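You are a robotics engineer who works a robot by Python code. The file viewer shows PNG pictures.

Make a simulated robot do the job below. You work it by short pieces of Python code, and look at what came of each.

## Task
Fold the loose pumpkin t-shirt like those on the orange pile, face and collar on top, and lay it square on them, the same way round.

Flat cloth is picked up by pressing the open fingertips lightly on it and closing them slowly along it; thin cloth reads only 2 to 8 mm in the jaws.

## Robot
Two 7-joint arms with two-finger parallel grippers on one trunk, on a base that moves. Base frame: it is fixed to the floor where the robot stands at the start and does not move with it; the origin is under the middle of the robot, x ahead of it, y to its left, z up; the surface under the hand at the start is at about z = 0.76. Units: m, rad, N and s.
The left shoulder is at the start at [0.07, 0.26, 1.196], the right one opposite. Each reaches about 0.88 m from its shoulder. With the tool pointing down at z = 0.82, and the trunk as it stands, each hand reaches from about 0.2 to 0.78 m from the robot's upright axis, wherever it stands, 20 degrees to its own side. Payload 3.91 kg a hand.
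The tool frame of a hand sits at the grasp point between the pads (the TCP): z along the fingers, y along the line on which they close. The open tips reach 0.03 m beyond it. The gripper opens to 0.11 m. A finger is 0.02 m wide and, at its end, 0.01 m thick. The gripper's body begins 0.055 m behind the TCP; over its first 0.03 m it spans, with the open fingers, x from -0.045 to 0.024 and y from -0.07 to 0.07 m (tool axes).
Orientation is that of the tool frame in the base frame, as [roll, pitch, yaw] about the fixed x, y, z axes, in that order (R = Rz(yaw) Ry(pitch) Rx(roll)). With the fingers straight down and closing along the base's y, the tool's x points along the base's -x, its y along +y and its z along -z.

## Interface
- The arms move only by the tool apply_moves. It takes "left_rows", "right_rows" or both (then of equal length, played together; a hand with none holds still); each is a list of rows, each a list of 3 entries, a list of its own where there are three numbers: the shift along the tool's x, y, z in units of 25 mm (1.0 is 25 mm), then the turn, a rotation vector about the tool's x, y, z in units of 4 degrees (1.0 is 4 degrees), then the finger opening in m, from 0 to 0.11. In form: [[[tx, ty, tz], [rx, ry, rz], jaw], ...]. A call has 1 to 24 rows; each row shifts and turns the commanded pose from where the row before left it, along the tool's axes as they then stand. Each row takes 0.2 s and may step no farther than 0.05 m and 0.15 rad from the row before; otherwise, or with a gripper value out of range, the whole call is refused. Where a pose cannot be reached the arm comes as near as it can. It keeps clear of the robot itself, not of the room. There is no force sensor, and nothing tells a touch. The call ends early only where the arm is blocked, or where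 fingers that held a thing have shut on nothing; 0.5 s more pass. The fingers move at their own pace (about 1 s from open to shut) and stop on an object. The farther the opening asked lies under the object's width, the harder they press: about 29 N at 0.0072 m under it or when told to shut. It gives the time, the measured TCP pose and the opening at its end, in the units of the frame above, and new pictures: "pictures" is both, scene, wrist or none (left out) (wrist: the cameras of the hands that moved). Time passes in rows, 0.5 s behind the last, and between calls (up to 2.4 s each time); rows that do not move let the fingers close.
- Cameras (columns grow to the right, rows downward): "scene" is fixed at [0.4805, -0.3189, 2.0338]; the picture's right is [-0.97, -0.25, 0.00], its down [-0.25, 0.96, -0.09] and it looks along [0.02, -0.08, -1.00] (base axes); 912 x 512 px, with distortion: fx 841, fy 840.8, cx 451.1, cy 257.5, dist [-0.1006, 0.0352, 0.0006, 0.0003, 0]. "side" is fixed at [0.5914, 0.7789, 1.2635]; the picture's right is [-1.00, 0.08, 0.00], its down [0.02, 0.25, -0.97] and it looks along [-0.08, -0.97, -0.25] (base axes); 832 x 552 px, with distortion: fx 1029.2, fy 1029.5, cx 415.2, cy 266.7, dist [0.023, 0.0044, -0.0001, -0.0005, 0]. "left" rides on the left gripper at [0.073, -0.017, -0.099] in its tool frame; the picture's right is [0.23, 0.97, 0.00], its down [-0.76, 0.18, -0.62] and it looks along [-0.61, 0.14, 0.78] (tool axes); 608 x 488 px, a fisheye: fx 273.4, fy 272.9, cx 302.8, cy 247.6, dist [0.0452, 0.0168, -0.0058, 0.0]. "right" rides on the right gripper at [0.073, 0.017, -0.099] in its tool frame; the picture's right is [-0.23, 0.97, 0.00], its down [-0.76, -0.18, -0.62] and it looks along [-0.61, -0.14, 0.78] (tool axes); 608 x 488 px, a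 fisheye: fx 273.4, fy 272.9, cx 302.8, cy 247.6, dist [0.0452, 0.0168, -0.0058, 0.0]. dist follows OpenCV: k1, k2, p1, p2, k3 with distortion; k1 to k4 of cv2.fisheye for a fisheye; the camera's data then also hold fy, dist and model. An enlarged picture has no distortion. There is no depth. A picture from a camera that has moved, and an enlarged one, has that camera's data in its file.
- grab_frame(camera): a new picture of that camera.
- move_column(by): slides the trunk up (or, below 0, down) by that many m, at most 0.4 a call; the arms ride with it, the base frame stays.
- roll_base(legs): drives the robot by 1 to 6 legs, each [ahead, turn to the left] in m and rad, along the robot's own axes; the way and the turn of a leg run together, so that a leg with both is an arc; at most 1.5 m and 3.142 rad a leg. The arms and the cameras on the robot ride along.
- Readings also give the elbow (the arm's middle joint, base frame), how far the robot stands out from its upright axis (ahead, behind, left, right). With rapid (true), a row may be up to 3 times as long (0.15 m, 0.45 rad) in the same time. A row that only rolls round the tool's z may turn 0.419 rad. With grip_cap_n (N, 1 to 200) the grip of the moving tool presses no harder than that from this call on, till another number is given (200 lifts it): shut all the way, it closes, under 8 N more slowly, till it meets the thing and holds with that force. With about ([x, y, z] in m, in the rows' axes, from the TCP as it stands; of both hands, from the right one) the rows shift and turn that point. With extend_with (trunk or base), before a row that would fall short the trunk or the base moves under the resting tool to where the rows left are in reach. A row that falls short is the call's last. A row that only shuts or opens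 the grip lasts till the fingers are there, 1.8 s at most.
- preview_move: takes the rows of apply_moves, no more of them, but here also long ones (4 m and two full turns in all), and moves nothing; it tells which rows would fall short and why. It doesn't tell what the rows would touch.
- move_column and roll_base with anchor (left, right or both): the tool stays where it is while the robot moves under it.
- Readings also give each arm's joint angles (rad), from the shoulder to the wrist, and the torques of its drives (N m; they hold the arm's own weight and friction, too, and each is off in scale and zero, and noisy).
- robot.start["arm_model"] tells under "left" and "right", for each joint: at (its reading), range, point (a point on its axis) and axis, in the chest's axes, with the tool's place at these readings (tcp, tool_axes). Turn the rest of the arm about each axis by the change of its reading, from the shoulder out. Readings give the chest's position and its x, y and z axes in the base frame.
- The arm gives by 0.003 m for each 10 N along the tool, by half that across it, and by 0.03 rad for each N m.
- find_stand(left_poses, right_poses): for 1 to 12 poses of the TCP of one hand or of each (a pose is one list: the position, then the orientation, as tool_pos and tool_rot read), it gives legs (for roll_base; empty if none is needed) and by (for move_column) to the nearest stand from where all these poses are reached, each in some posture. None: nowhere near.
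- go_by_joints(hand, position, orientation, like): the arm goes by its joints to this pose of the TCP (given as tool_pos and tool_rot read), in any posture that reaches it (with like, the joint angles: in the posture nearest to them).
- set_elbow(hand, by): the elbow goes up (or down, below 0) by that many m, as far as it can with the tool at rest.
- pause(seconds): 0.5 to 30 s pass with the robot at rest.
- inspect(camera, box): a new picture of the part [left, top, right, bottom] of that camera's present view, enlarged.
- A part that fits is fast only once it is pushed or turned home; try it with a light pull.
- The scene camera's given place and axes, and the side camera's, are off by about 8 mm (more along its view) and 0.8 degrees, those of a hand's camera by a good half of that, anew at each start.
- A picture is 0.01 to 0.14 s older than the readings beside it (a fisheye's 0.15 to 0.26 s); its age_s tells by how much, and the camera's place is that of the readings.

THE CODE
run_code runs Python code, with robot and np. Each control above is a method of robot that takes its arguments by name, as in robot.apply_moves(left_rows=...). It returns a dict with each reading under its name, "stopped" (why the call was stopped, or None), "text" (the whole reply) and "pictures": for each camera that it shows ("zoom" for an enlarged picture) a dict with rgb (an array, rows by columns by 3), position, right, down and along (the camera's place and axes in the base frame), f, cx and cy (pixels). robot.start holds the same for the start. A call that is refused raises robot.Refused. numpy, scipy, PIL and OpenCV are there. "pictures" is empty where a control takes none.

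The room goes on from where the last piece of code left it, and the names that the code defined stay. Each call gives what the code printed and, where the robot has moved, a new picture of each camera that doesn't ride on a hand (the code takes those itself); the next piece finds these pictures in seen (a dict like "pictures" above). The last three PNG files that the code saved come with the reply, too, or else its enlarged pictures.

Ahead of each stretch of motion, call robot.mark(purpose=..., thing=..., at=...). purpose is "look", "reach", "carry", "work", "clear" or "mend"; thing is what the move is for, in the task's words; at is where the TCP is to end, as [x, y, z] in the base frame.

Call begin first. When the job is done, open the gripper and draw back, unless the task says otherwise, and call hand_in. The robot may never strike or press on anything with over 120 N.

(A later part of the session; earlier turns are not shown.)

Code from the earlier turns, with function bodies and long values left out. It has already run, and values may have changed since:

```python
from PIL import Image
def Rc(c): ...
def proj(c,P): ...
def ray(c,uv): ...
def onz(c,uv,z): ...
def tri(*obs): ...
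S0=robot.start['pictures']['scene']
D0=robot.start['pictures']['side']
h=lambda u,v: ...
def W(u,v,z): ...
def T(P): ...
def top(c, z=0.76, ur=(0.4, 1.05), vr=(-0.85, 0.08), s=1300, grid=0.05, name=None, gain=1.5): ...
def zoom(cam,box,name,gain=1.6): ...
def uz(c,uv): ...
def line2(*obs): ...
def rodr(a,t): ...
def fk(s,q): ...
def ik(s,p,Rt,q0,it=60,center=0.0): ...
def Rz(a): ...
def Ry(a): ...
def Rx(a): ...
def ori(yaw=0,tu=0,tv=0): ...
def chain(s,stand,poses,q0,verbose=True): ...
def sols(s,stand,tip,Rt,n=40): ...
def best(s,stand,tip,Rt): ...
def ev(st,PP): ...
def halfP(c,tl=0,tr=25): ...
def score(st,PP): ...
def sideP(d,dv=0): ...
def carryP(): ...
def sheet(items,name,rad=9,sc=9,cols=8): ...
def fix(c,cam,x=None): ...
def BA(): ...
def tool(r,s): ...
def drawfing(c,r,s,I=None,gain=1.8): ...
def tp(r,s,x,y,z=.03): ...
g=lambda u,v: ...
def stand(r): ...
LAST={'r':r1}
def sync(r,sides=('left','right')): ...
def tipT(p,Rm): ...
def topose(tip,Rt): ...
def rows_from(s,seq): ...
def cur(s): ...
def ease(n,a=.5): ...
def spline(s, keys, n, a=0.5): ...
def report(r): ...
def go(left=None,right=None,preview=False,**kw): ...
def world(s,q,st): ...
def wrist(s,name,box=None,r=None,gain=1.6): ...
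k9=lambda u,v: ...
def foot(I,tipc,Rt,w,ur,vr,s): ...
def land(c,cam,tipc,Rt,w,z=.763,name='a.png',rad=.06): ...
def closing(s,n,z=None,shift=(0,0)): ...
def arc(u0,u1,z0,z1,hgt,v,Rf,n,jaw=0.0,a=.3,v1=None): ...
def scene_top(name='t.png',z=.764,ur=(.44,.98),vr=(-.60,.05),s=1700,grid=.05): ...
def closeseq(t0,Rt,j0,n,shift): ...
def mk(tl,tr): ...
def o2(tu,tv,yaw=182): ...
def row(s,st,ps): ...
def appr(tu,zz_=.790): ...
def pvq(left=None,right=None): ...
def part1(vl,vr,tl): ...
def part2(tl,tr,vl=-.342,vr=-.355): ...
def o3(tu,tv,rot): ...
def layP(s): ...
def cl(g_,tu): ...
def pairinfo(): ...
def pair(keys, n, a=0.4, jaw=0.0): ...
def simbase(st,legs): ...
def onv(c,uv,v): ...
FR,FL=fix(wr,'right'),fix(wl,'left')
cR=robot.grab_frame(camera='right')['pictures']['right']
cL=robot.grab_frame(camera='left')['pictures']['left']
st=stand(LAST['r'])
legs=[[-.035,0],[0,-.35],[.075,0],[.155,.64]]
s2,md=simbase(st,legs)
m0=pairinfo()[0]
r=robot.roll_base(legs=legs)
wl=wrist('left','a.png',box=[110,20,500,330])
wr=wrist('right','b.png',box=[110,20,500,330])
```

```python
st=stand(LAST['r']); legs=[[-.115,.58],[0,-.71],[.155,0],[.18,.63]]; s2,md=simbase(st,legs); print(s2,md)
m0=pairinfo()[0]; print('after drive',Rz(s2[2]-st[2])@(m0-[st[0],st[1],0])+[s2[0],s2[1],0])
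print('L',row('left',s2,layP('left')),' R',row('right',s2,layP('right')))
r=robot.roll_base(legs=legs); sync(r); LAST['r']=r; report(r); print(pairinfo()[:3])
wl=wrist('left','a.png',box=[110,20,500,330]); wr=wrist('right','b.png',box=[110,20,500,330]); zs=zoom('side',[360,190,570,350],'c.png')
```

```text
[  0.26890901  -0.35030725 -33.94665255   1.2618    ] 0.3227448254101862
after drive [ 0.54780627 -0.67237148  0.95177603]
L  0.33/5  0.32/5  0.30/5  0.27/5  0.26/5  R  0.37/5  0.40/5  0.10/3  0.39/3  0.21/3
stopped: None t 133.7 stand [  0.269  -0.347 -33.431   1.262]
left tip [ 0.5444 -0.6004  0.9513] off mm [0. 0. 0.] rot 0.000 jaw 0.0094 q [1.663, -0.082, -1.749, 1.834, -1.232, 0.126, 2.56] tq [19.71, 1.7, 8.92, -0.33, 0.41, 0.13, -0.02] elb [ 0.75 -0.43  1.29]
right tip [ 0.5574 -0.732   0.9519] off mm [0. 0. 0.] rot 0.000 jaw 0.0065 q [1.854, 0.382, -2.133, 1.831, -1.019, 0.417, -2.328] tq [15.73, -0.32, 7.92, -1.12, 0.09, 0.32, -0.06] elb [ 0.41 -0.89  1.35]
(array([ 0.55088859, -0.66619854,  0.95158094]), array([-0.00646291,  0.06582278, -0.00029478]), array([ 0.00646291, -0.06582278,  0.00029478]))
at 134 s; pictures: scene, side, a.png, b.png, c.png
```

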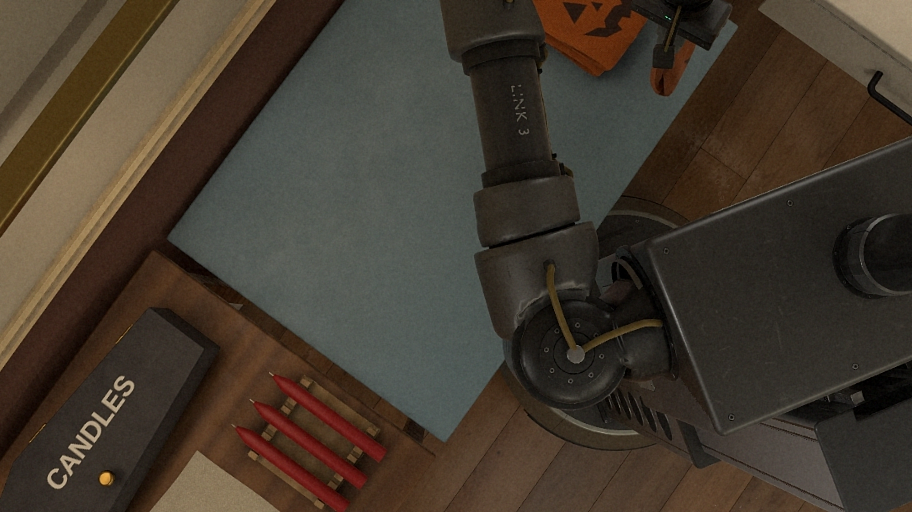

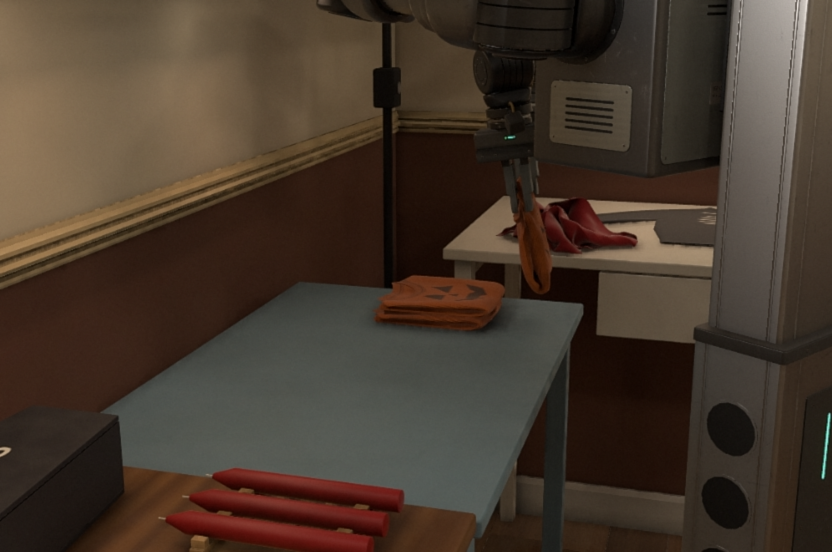

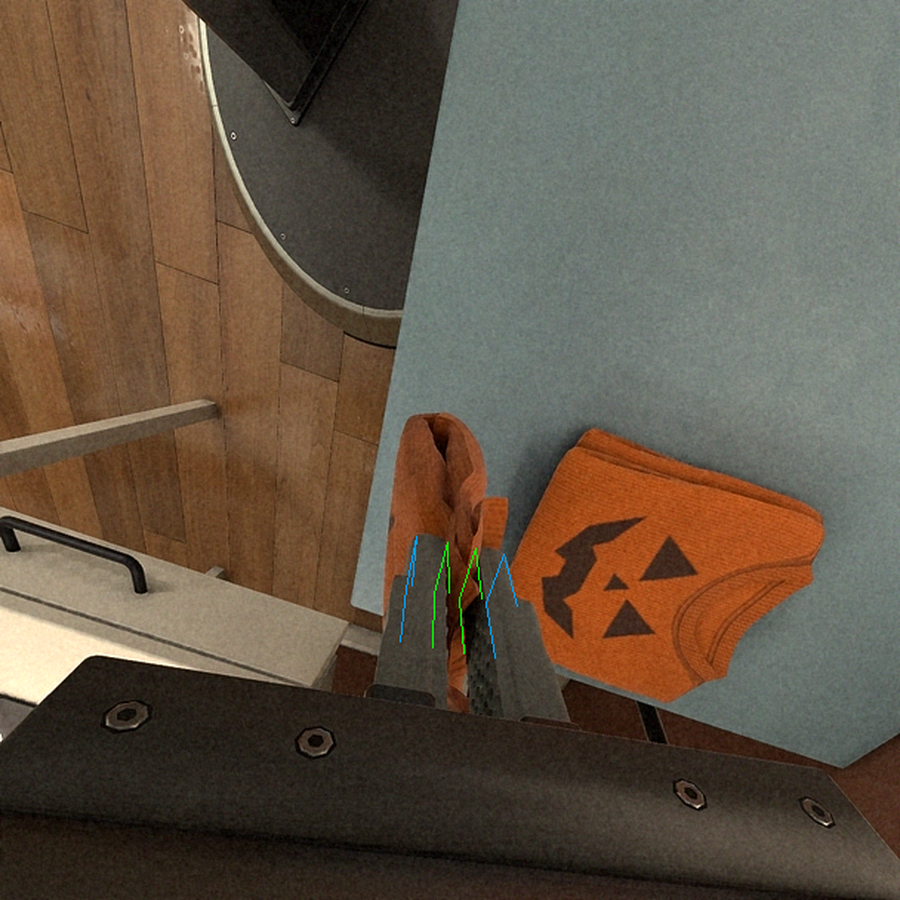

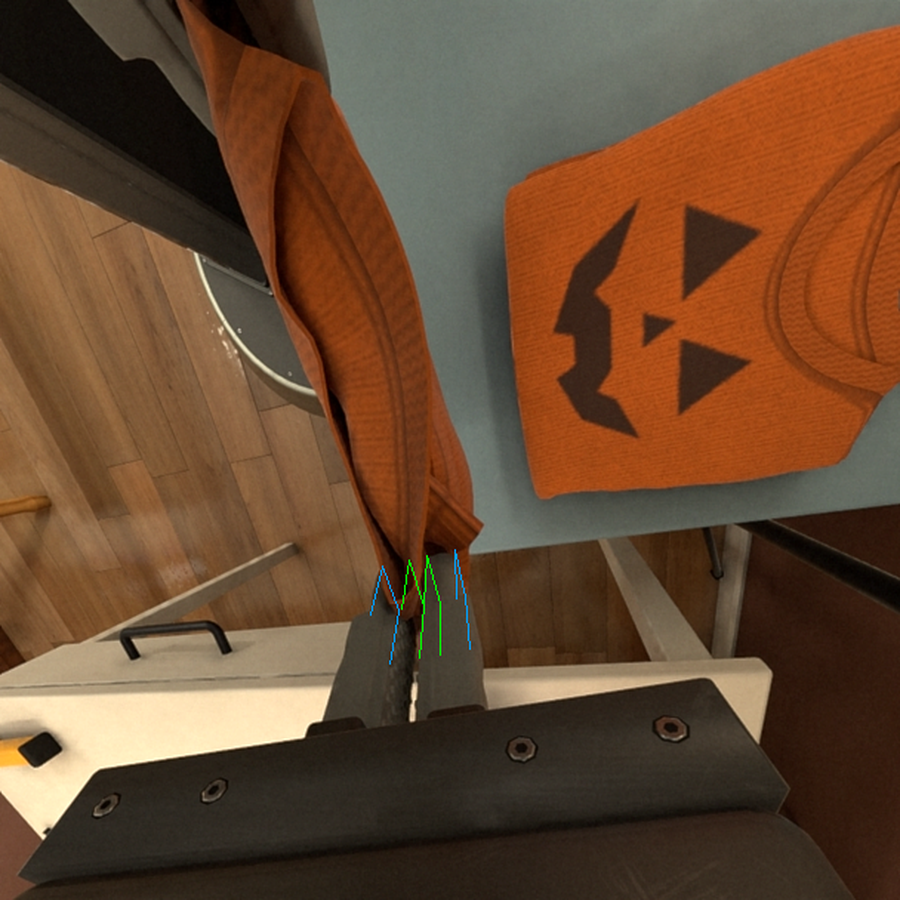

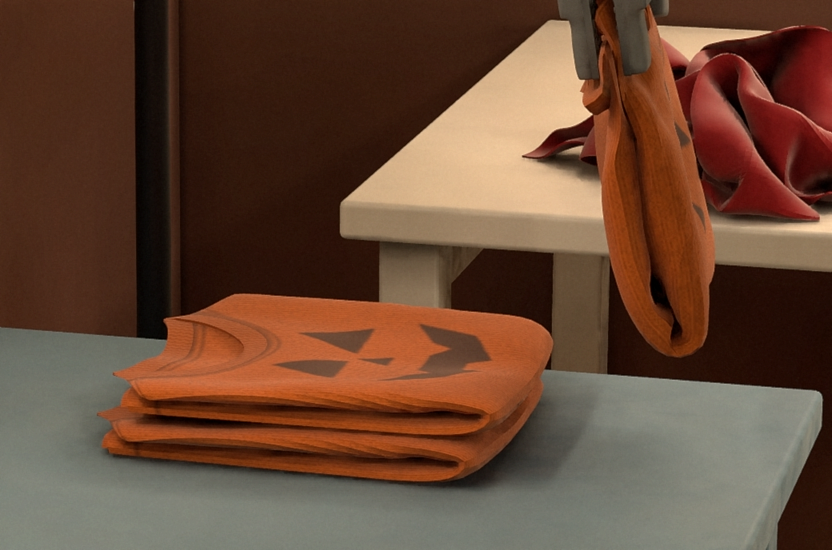

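```python
FR,FL,FS=fix(wr,'right'),fix(wl,'left'),fix(zs,'side')
for k,o in {'mouth near':[(FR,k9(639,199)),(FL,k9(643,517))],'mouth far':[(FR,k9(639,438)),(FL,k9(575,639))],'eye near':[(FR,k9(763,233)),(FL,k9(697,576))],'eye far':[(FR,k9(752,361)),(FL,k9(656,634))]}.items():
    P,res=tri(*o); print(k,T(P).round(4),res,[T(onz(c,uv,.795))[:2].round(4).tolist() for c,uv in o])
print('bottom',onv(FS,(680,357),-.585).round(3))
top(FR,z=.792,ur=(.55,.83),vr=(-.78,-.54),s=3000,grid=.01,name='a.png'); top(FL,z=.792,ur=(.55,.83),vr=(-.78,-.54),s=3000,grid=.01,name='b.png')
sl,sr=pair([(.3,(.612,-.658,.924),-2.5),(.55,(.660,-.657,.890),-2.5),(.8,(.699,-.6565,.845),-2.5),(1,(.719,-.656,.812),-2.5)],22,.35)
print(pvq(sl,sr))
ext=lambda seq,tu:[(seq[-1][0]+[du,0,-.004],Ry(-a_)@seq[-1][1],.04) for du,a_ in ((.035,7),(.075,14))]
print(pvq(sl+ext(sl,0),sr+ext(sr,0)))
```

```text
mouth near [ 0.6537 -0.6013  0.7978] [0.0001 0.0001] [[0.6543, -0.6004], [0.6547, -0.602]]
mouth far [ 0.6582 -0.7072  0.7971] [0.0016 0.0016] [[0.657, -0.708], [0.6606, -0.708]]
eye near [ 0.7104 -0.6269  0.7954] [0.0007 0.0007] [[0.7099, -0.6271], [0.7113, -0.6268]]
eye far [ 0.7126 -0.6796  0.7962] [0.001 0.001] [[0.712, -0.68], [0.7144, -0.68]]
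bottom [ 0.508 -0.585  0.824]
every row is in reach
every row is in reach
at 134 s; pictures: scene, side, a.png, b.png
```

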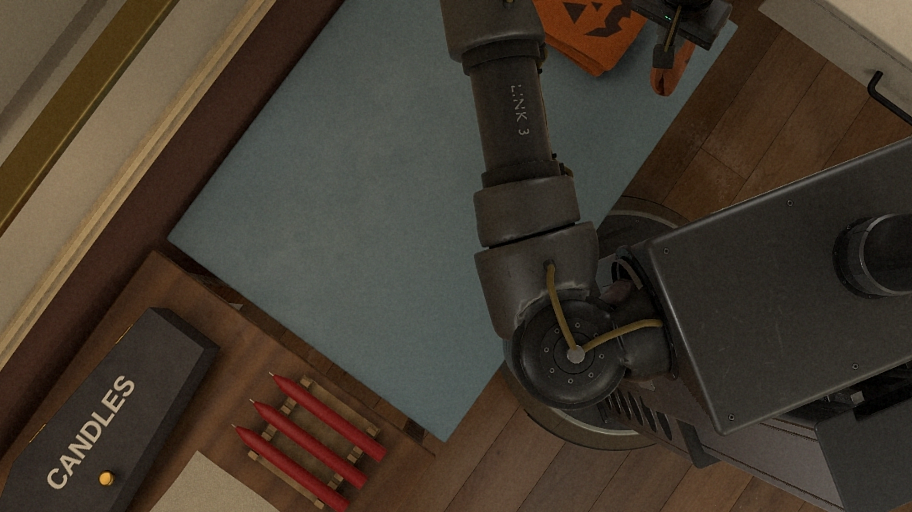

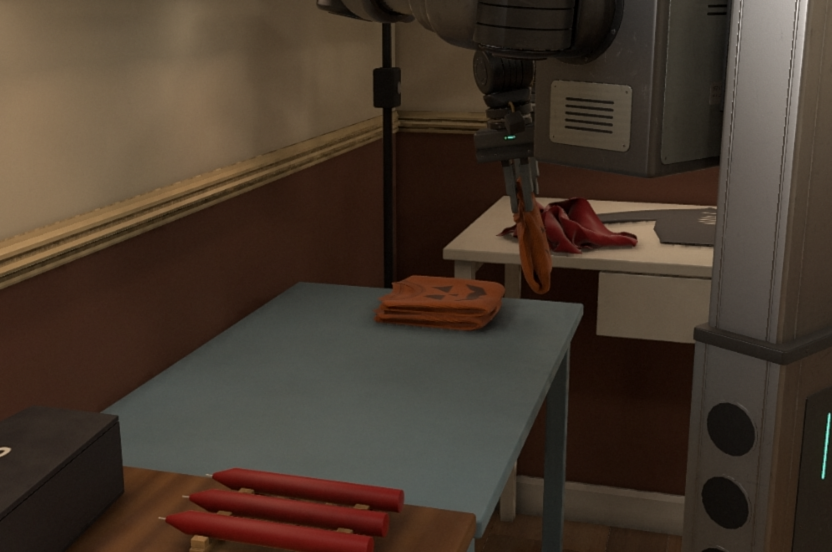

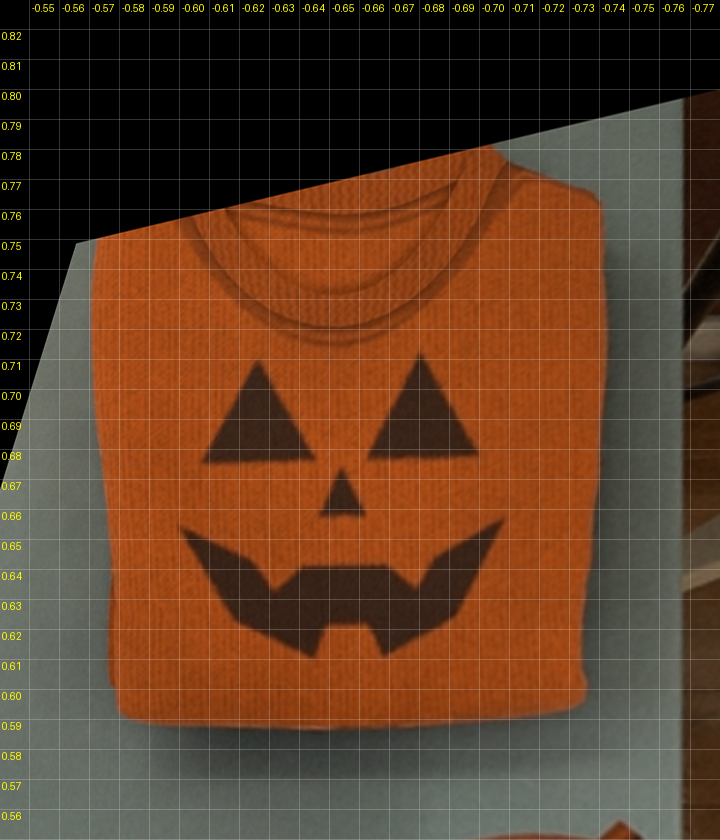

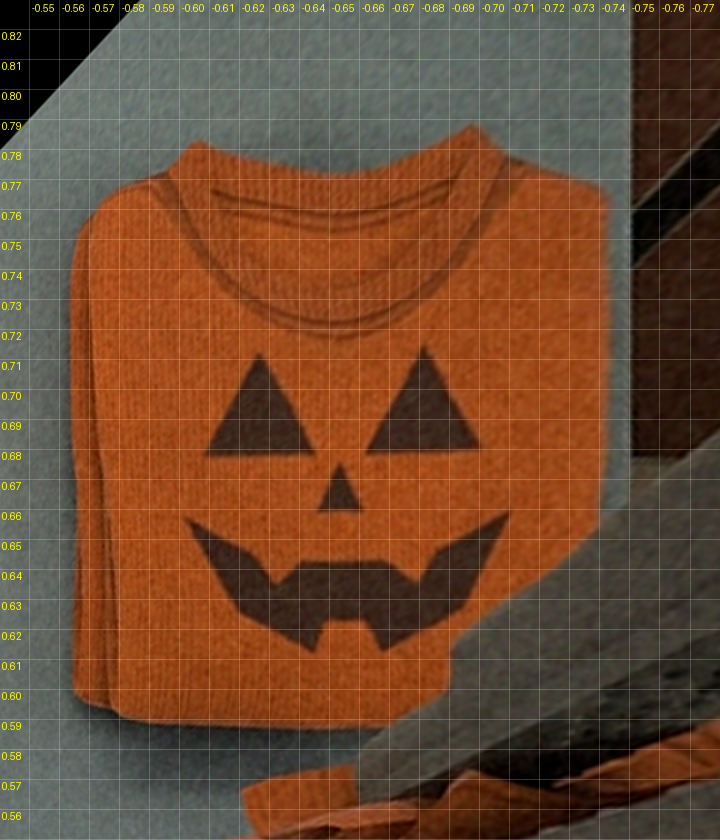

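```python
sl,sr=pair([(.33,(.622,-.658,.924),-2.5),(.57,(.664,-.6565,.889),-2.5),(.8,(.699,-.656,.845),-2.5),(1,(.718,-.6555,.814),-2.5)],23,.35)
t=pvq(sl,sr); print(t)
if 'every row' in t:
    robot.mark(purpose='carry',thing='folded t-shirt onto the orange pile',at=topose(*sl[-1][:2])[0].round(3).tolist())
    r=go(sl,sr)
    wl=wrist('left','a.png',box=[90,20,500,330]); wr=wrist('right','b.png',box=[90,20,500,330]); zs=zoom('side',[360,230,530,345],'c.png')
```

```text
every row is in reach
stopped: None t 139.6 stand [  0.268  -0.346 -33.431   1.263]
left tip [ 0.7141 -0.5895  0.8156] off mm [-0.3 -0.   1.9] rot 0.004 jaw 0.0096 q [1.468, 0.077, -2.002, 1.339, -1.066, 0.154, 1.883] tq [21.84, 0.09, 6.2, -0.87, 0.12, -0.24, -0.05] elb [ 0.78 -0.38  1.21]
right tip [ 0.721  -0.7214  0.8157] off mm [-0.5  0.1  1.4] rot 0.007 jaw 0.0065 q [1.487, -0.157, -2.435, 0.728, -0.888, 0.806, -2.602] tq [18.47, 0.1, 3.56, -2.93, -0.02, 0.1, -0.02] elb [ 0.53 -0.74  1.21]
at 142 s; pictures: scene, side, a.png, b.png, c.png
```

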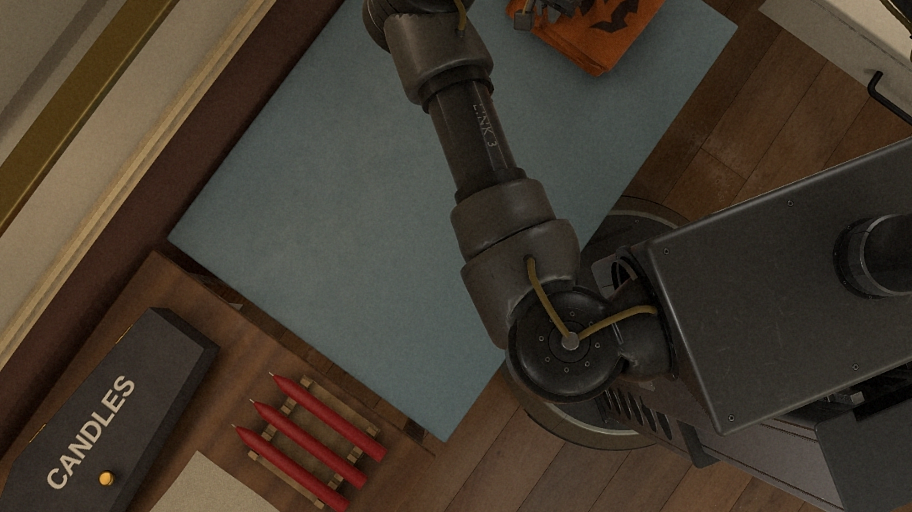

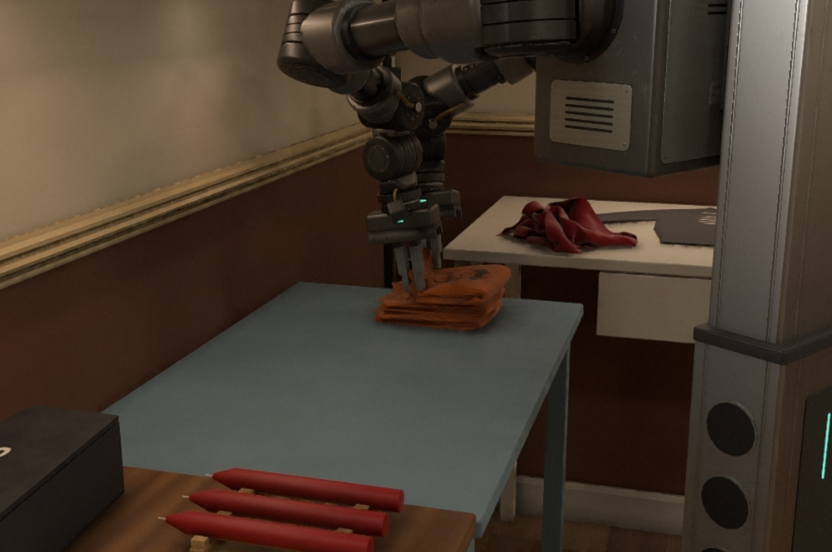

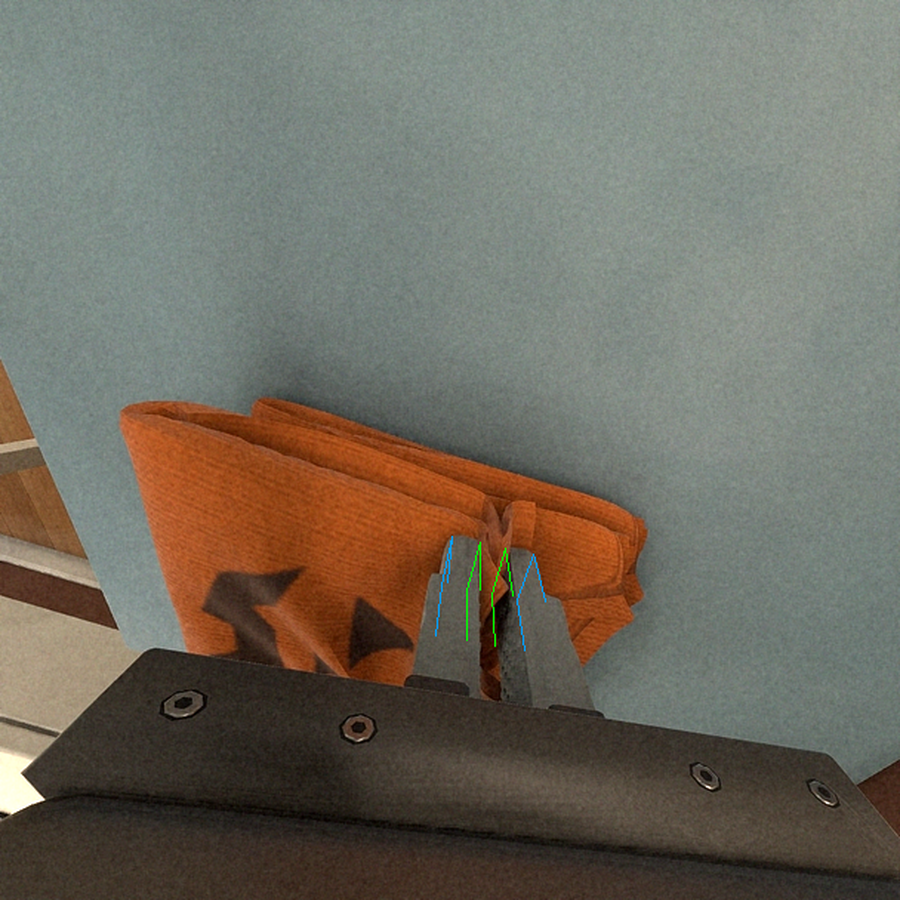

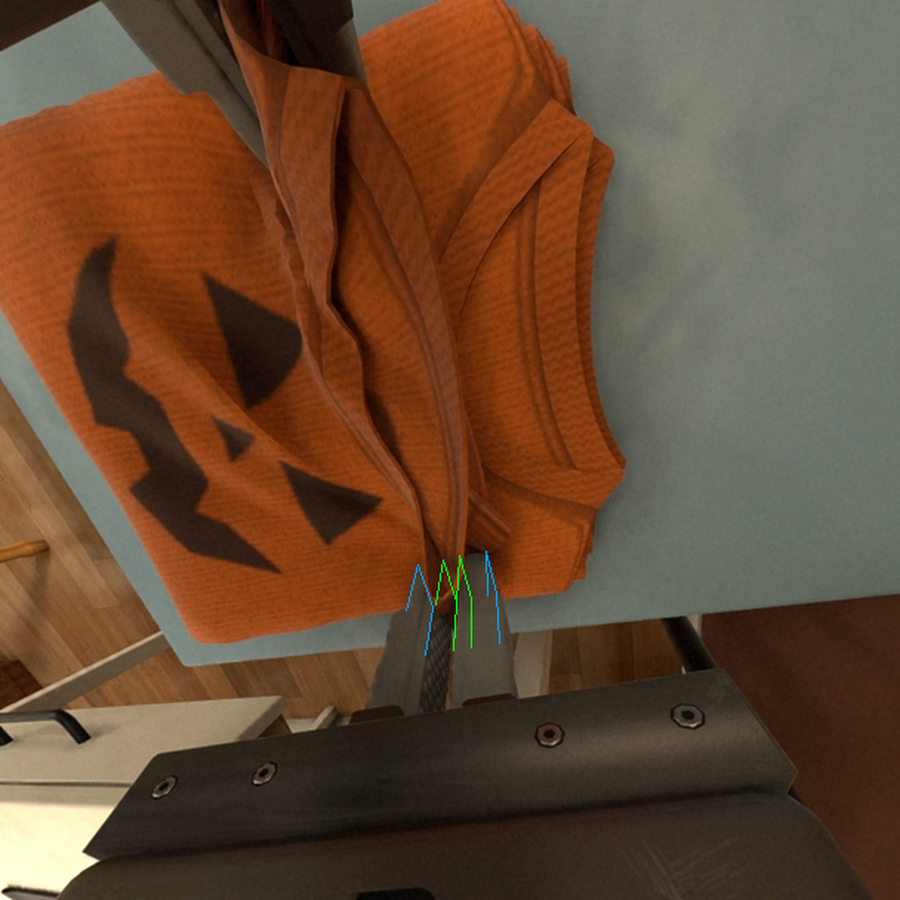

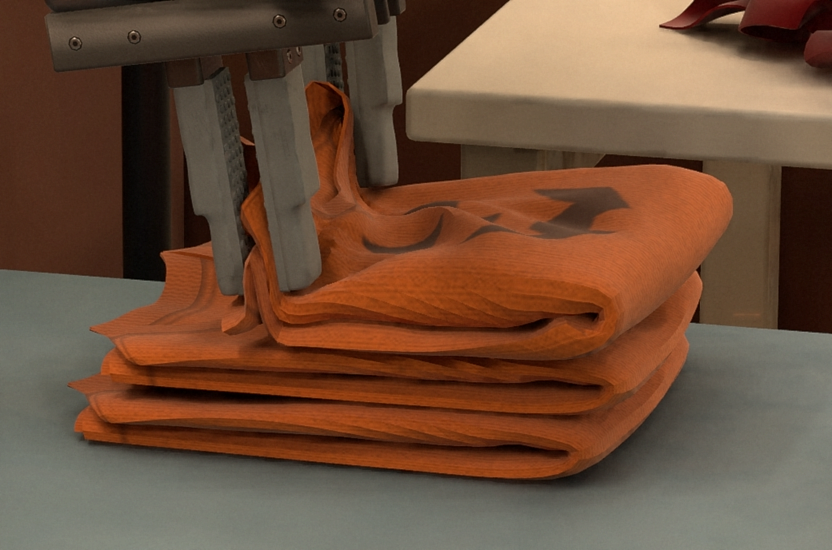

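```python
FR,FL,FS=fix(wr,'right'),fix(wl,'left'),fix(zs,'side')
zS=robot.inspect(camera='scene',box=[490,0,690,112])['pictures']['zoom']; FZ=fix(zS,'scene')
Image.fromarray(np.clip(zS['rgb']*1.7,0,255).astype(np.uint8)).save('c.png')
for k,o in {'mouth near':[(FR,k9(115,236)),(FL,k9(301,567))],'mouth far':[(FR,k9(281,574)),(FS,(530,190))],'eye near':[(FR,k9(204,271)),(FL,k9(356,596))],'fold near':[(FL,k9(120,412)),(FS,(616,300))],'fold far':[(FR,k9(195,637)),(FS,(728,195))]}.items():
    P,res=tri(*o); print(k,T(P).round(4),res)
top(FR,z=.812,ur=(.55,.83),vr=(-.78,-.54),s=3000,grid=.01,name='a.png'); top(FZ,z=.81,ur=(.55,.83),vr=(-.78,-.54),s=3000,grid=.01,name='b.png')
```

```text
mouth near [ 0.6509 -0.6016  0.8294] [0.0005 0.0005]
mouth far [ 0.651  -0.7042  0.8232] [0.0014 0.0014]
eye near [ 0.6688 -0.6126  0.8221] [0.0007 0.0007]
fold near [ 0.5912 -0.5686  0.824 ] [0.0001 0.0001]
fold far [ 0.5845 -0.7273  0.8207] [0.0016 0.0016]
at 145 s; pictures: c.png, a.png, b.png
```

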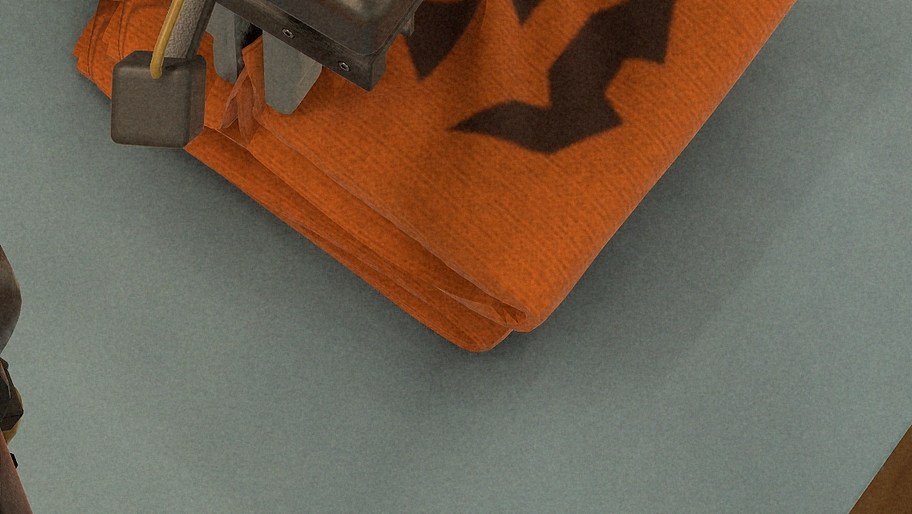

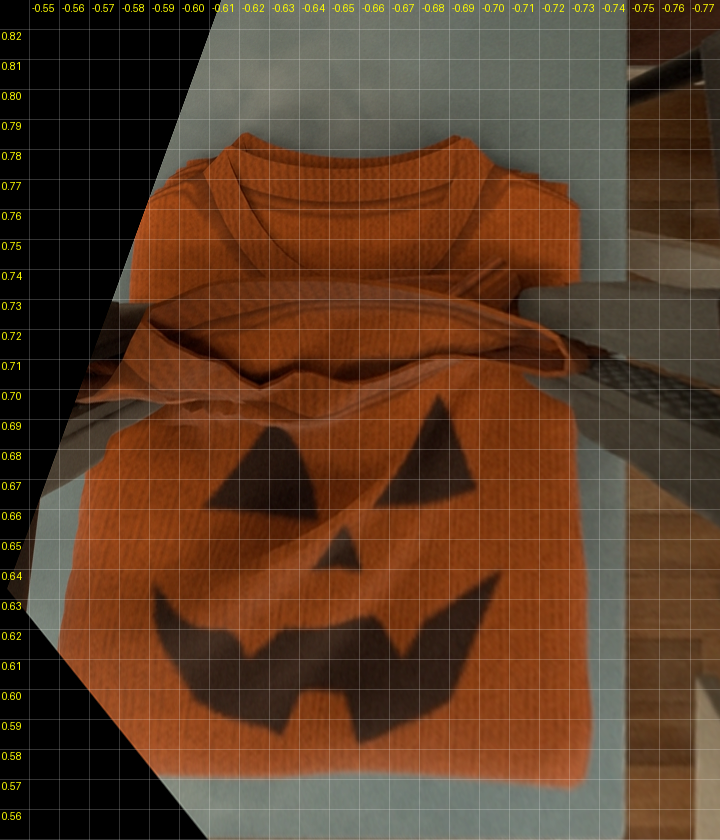

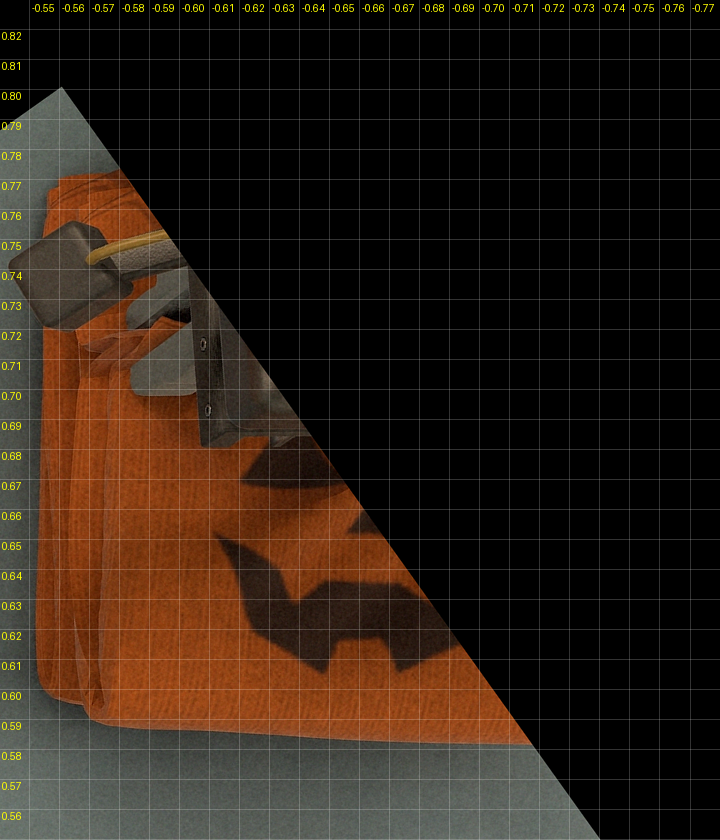

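```python
def rel(s,du,dv,zc):
    t0,R0_,_=cur(s); Rn=Rz(2.0)@R0_; t1=np.array([t0[0]+du,t0[1]+dv,zc]); w0=.0096 if s=='left' else .0065
    seq=spline(s,[(.6,t1+[0,0,.006],Rn,0),(1,t1,Rn,0)],6,.4)
    for k in range(1,10):
        j=w0+(.048-w0)*k/9
        seq.append((t1+[(j-w0)/2,0,-.001*k/9],Ry(-4*k/9)@Rn,j))
    return seq
sl=rel('left',.006,-.002,.8045); sr=rel('right',.012,-.002,.8055)
t=pvq(sl,sr); print(t)
if 'every row' in t:
    robot.mark(purpose='carry',thing='set the folded t-shirt square on the pile and let go',at=topose(*sl[-1][:2])[0].round(3).tolist())
    r=go(sl,sr)
    wl=wrist('left','a.png',box=[90,20,500,330]); wr=wrist('right','b.png',box=[90,20,500,330]); zs=zoom('side',[360,230,530,345],'c.png')
```

```text
every row is in reach
stopped: None t 148.3 stand [  0.267  -0.346 -33.431   1.262]
left tip [ 0.7375 -0.5913  0.8063] off mm [-2.1  0.1  2.8] rot 0.011 jaw 0.0481 q [1.459, 0.07, -2.019, 1.29, -1.061, 0.108, 1.876] tq [23.17, 0.6, 5.71, -1.38, 0.13, -0.8, -0.02] elb [ 0.78 -0.38  1.21]
right tip [ 0.7528 -0.7221  0.8065] off mm [-1.6  1.4  2. ] rot 0.003 jaw 0.0476 q [1.395, -0.262, -2.571, 0.445, -0.829, 0.958, -2.658] tq [17.81, -1.32, 1.99, -4.46, 0.27, -0.02, -0.06] elb [ 0.54 -0.7   1.17]
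at 151 s; pictures: scene, side, a.png, b.png, c.png
```

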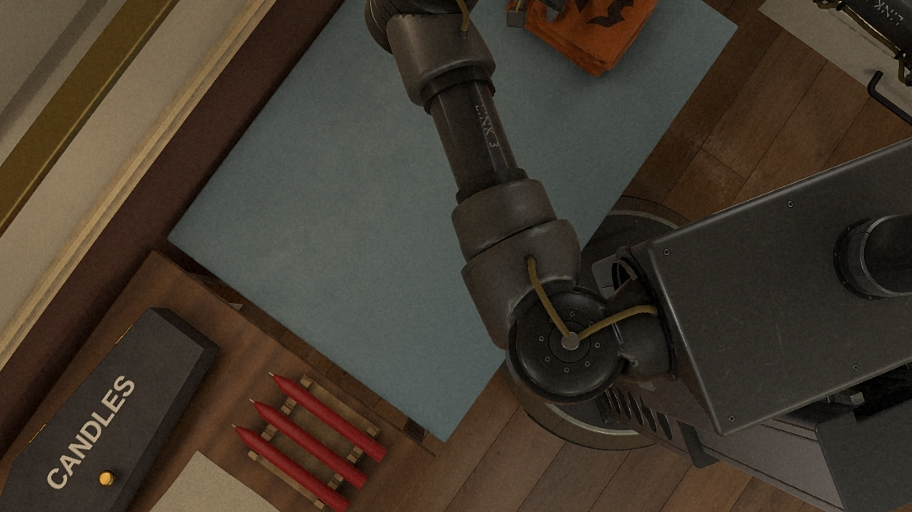

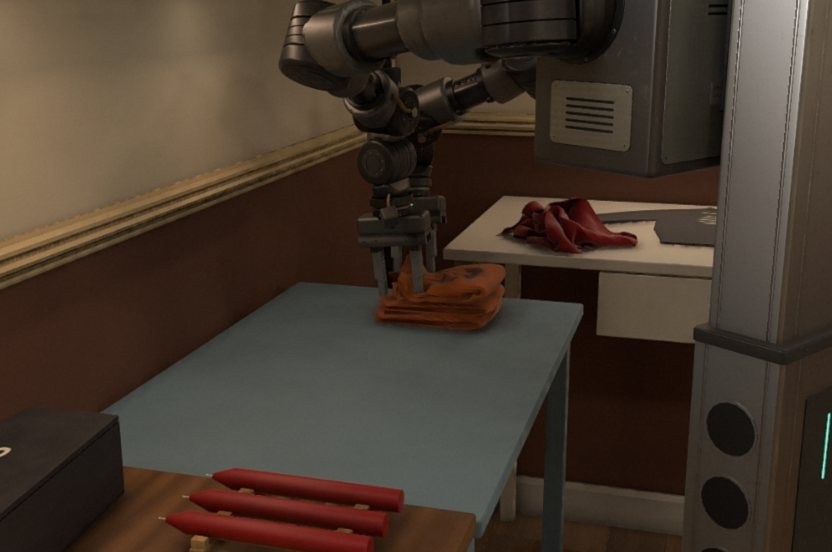

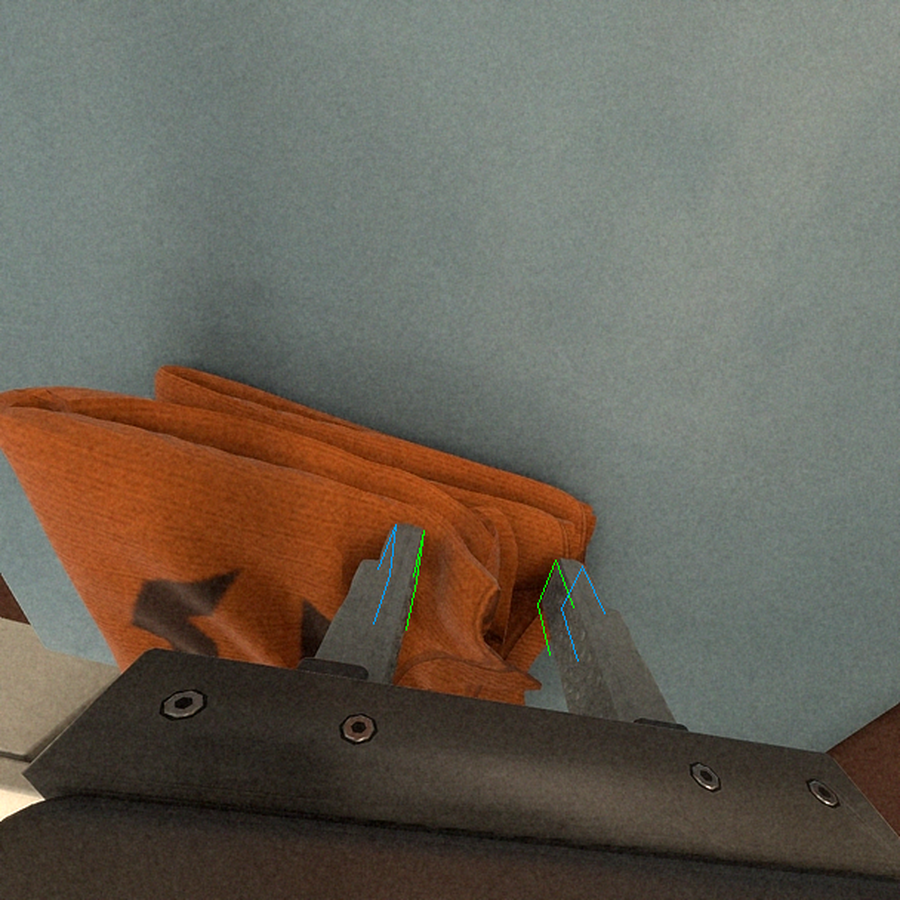

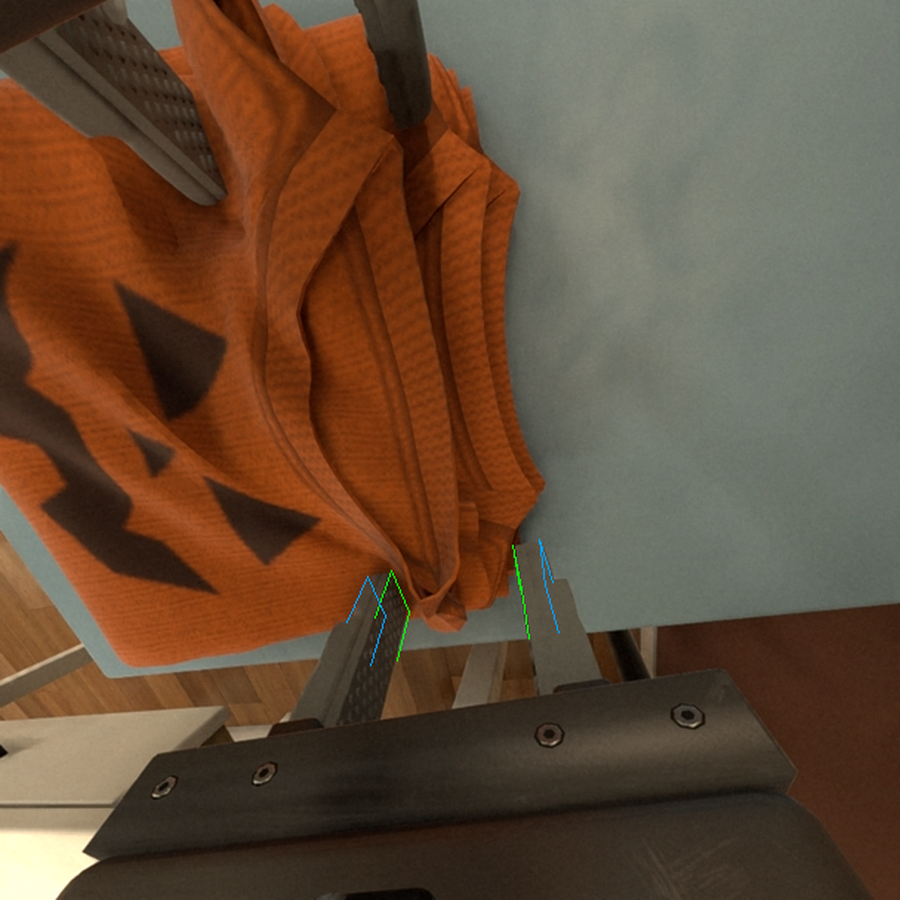

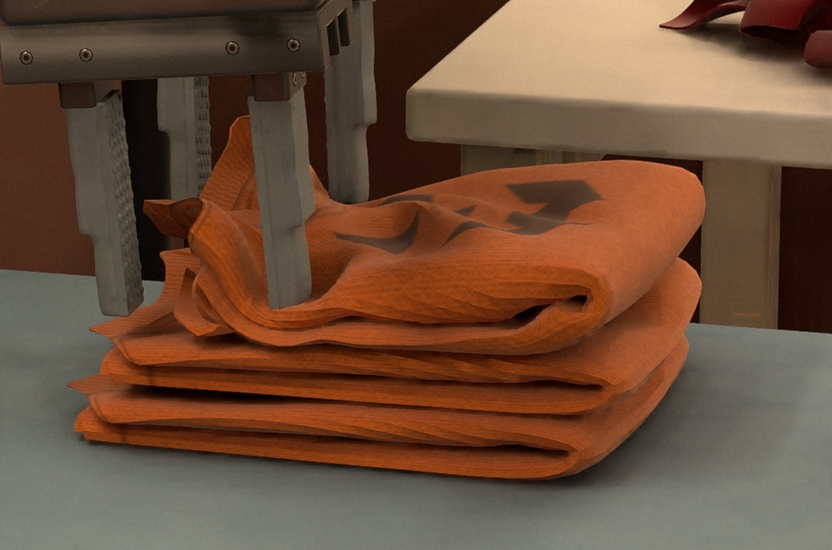

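```python
for s in ('left','right'):
    print(s,cur(s))
zoom('side',[360,230,530,345],'s0.png')
wrist('left','wl.png',None) if False else None
```

```text
left (array([ 0.73961439, -0.59145796,  0.8035    ]), array([[-0.04366537,  0.99495047, -0.09037087],
       [ 0.99902783,  0.0429368 , -0.00999139],
       [-0.0060607 , -0.09071929, -0.99585806]]), 0.048)
right (array([ 0.75433561, -0.72354204,  0.8045    ]), array([[-0.01166972,  0.99487191, -0.10046738],
       [ 0.97478629,  0.0337094 ,  0.22057959],
       [ 0.22283514, -0.09536012, -0.97018088]]), 0.048)
at 151 s; pictures: s0.png
```

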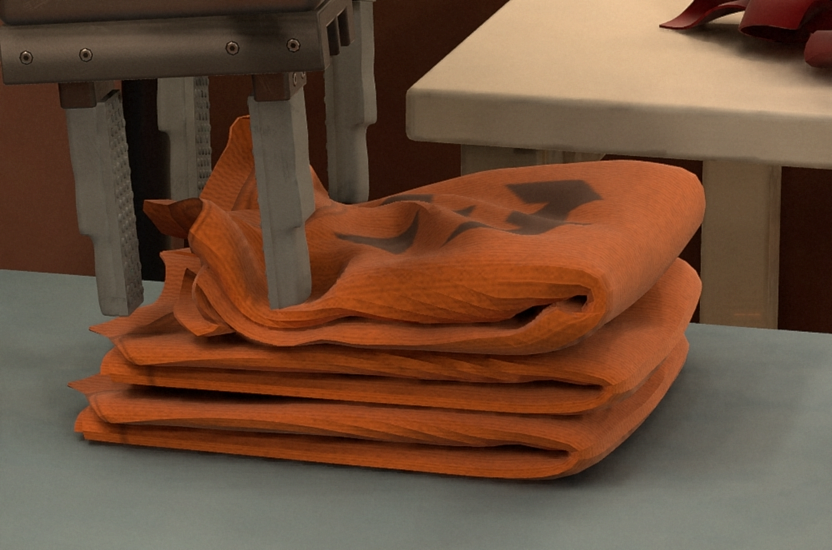

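```python
wrist('left','wl.png',[150,60,460,330])
wrist('right','wr.png',[150,60,460,330])
c=robot.grab_frame(camera='scene')['pictures']['scene']
print(LAST['r']['text'])
Image.fromarray(np.clip(c['rgb']*1.5,0,255).astype(np.uint8)).save('sc.png')
```

```text
t: 148.3
left_tool_pos: [0.4795, -0.817, 0.8361]
left_tool_rot: [-3.042, 0.011, 1.243]
left_grip_width: 0.0481
left_joint angles: [1.459, 0.07, -2.019, 1.29, -1.061, 0.108, 1.876]
left_joint torques: [23.17, 0.6, 5.71, -1.38, 0.13, -0.8, -0.02]
left_elbow: [0.595, -0.632, 1.207]
right_tool_pos: [0.4445, -0.9512, 0.8356]
right_tool_rot: [-3.042, -0.225, 1.218]
right_grip_width: 0.0476
right_joint angles: [1.395, -0.262, -2.571, 0.445, -0.829, 0.958, -2.658]
right_joint torques: [17.81, -1.32, 1.99, -4.46, 0.27, -0.02, -0.06]
right_elbow: [0.251, -0.847, 1.173]
left joints allow a turn about the tool's z of: [5.236, -1.222]
right joints allow a turn about the tool's z of: [5.76, -0.175]
trunk travel left (down, up): [-0.772, 0.168]
robot x, y, heading: [0.1281, -0.4213, -0.95]
stands out: [0.72, 0.28, 0.34, 0.33]
chest position: [0.1253, -0.4186, 1.2621]
chest axes: [[0.5801, -0.8145, 0.001], [0.8145, 0.5801, 0.0002], [-0.0007, 0.0007, 1.0]]
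at 151 s; pictures: wl.png, wr.png, sc.png
```

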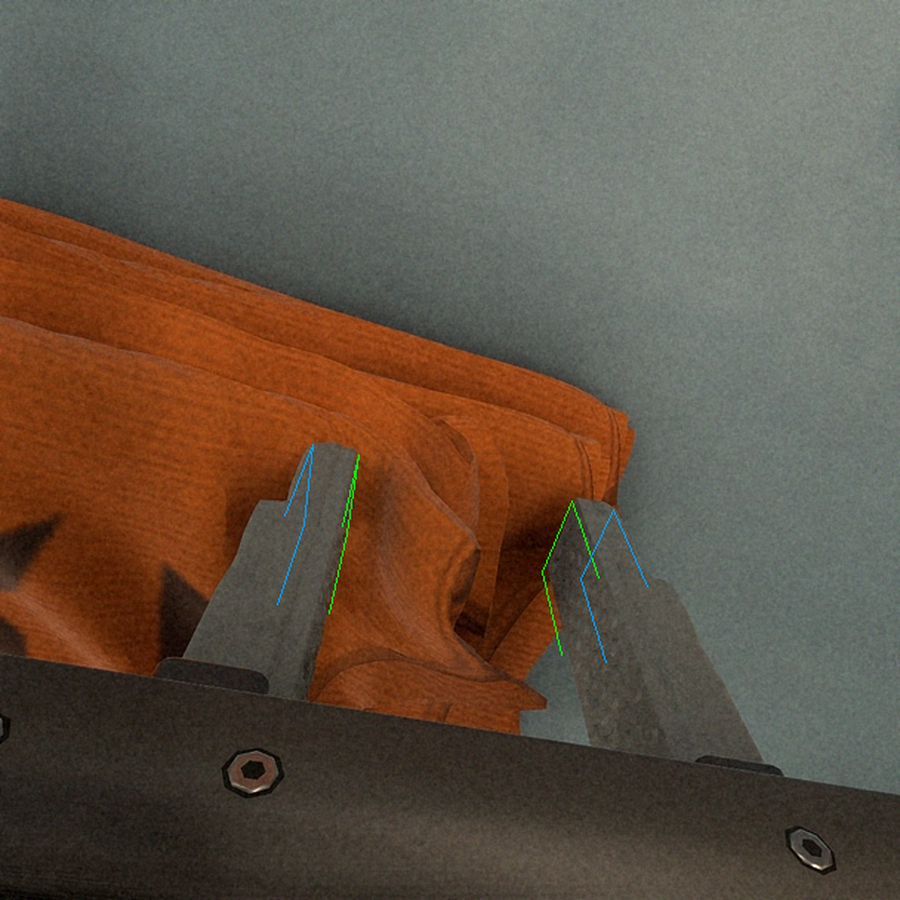

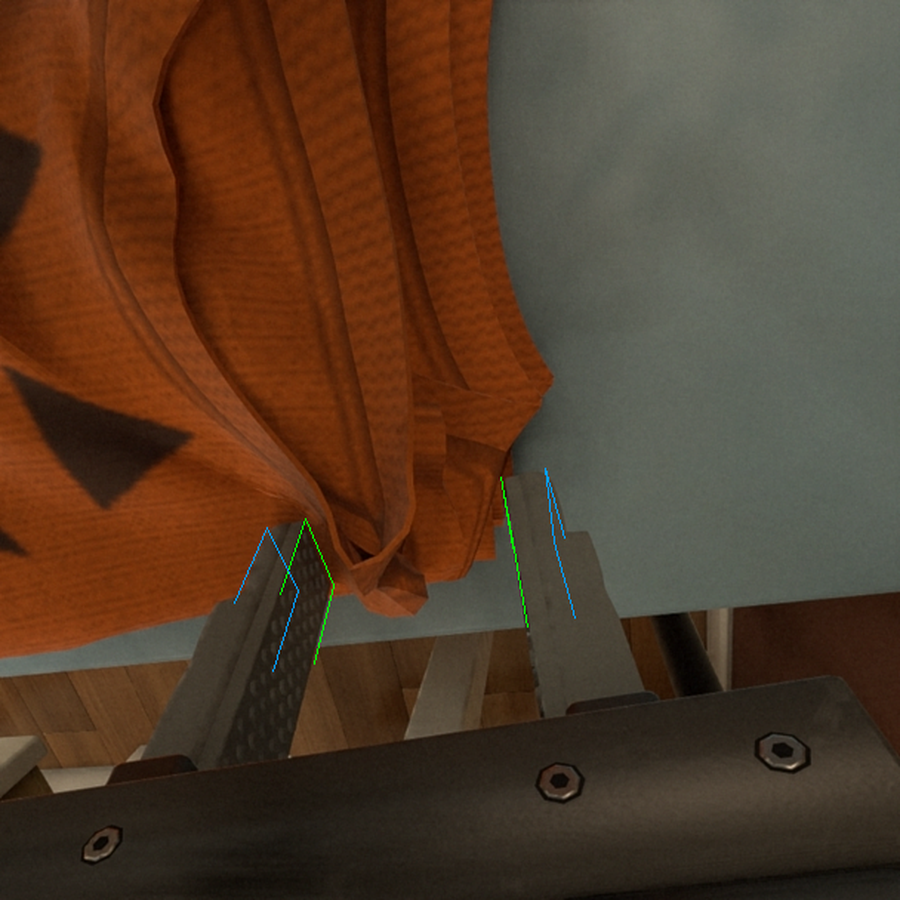

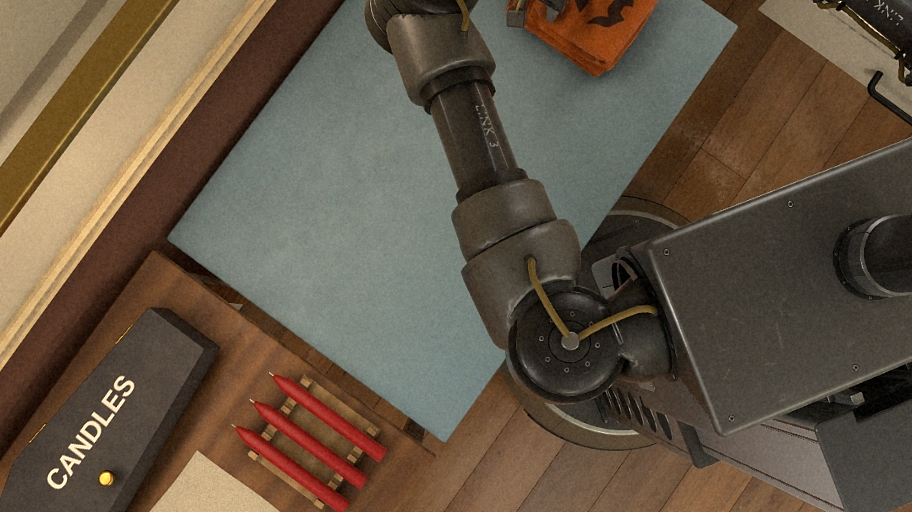

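```python
zoom('side',[372,250,442,310],'s1.png',gain=2.2)
wrist('left','wl.png',[260,170,360,280],gain=2.2)
```

```text
at 151 s; pictures: s1.png, wl.png
```

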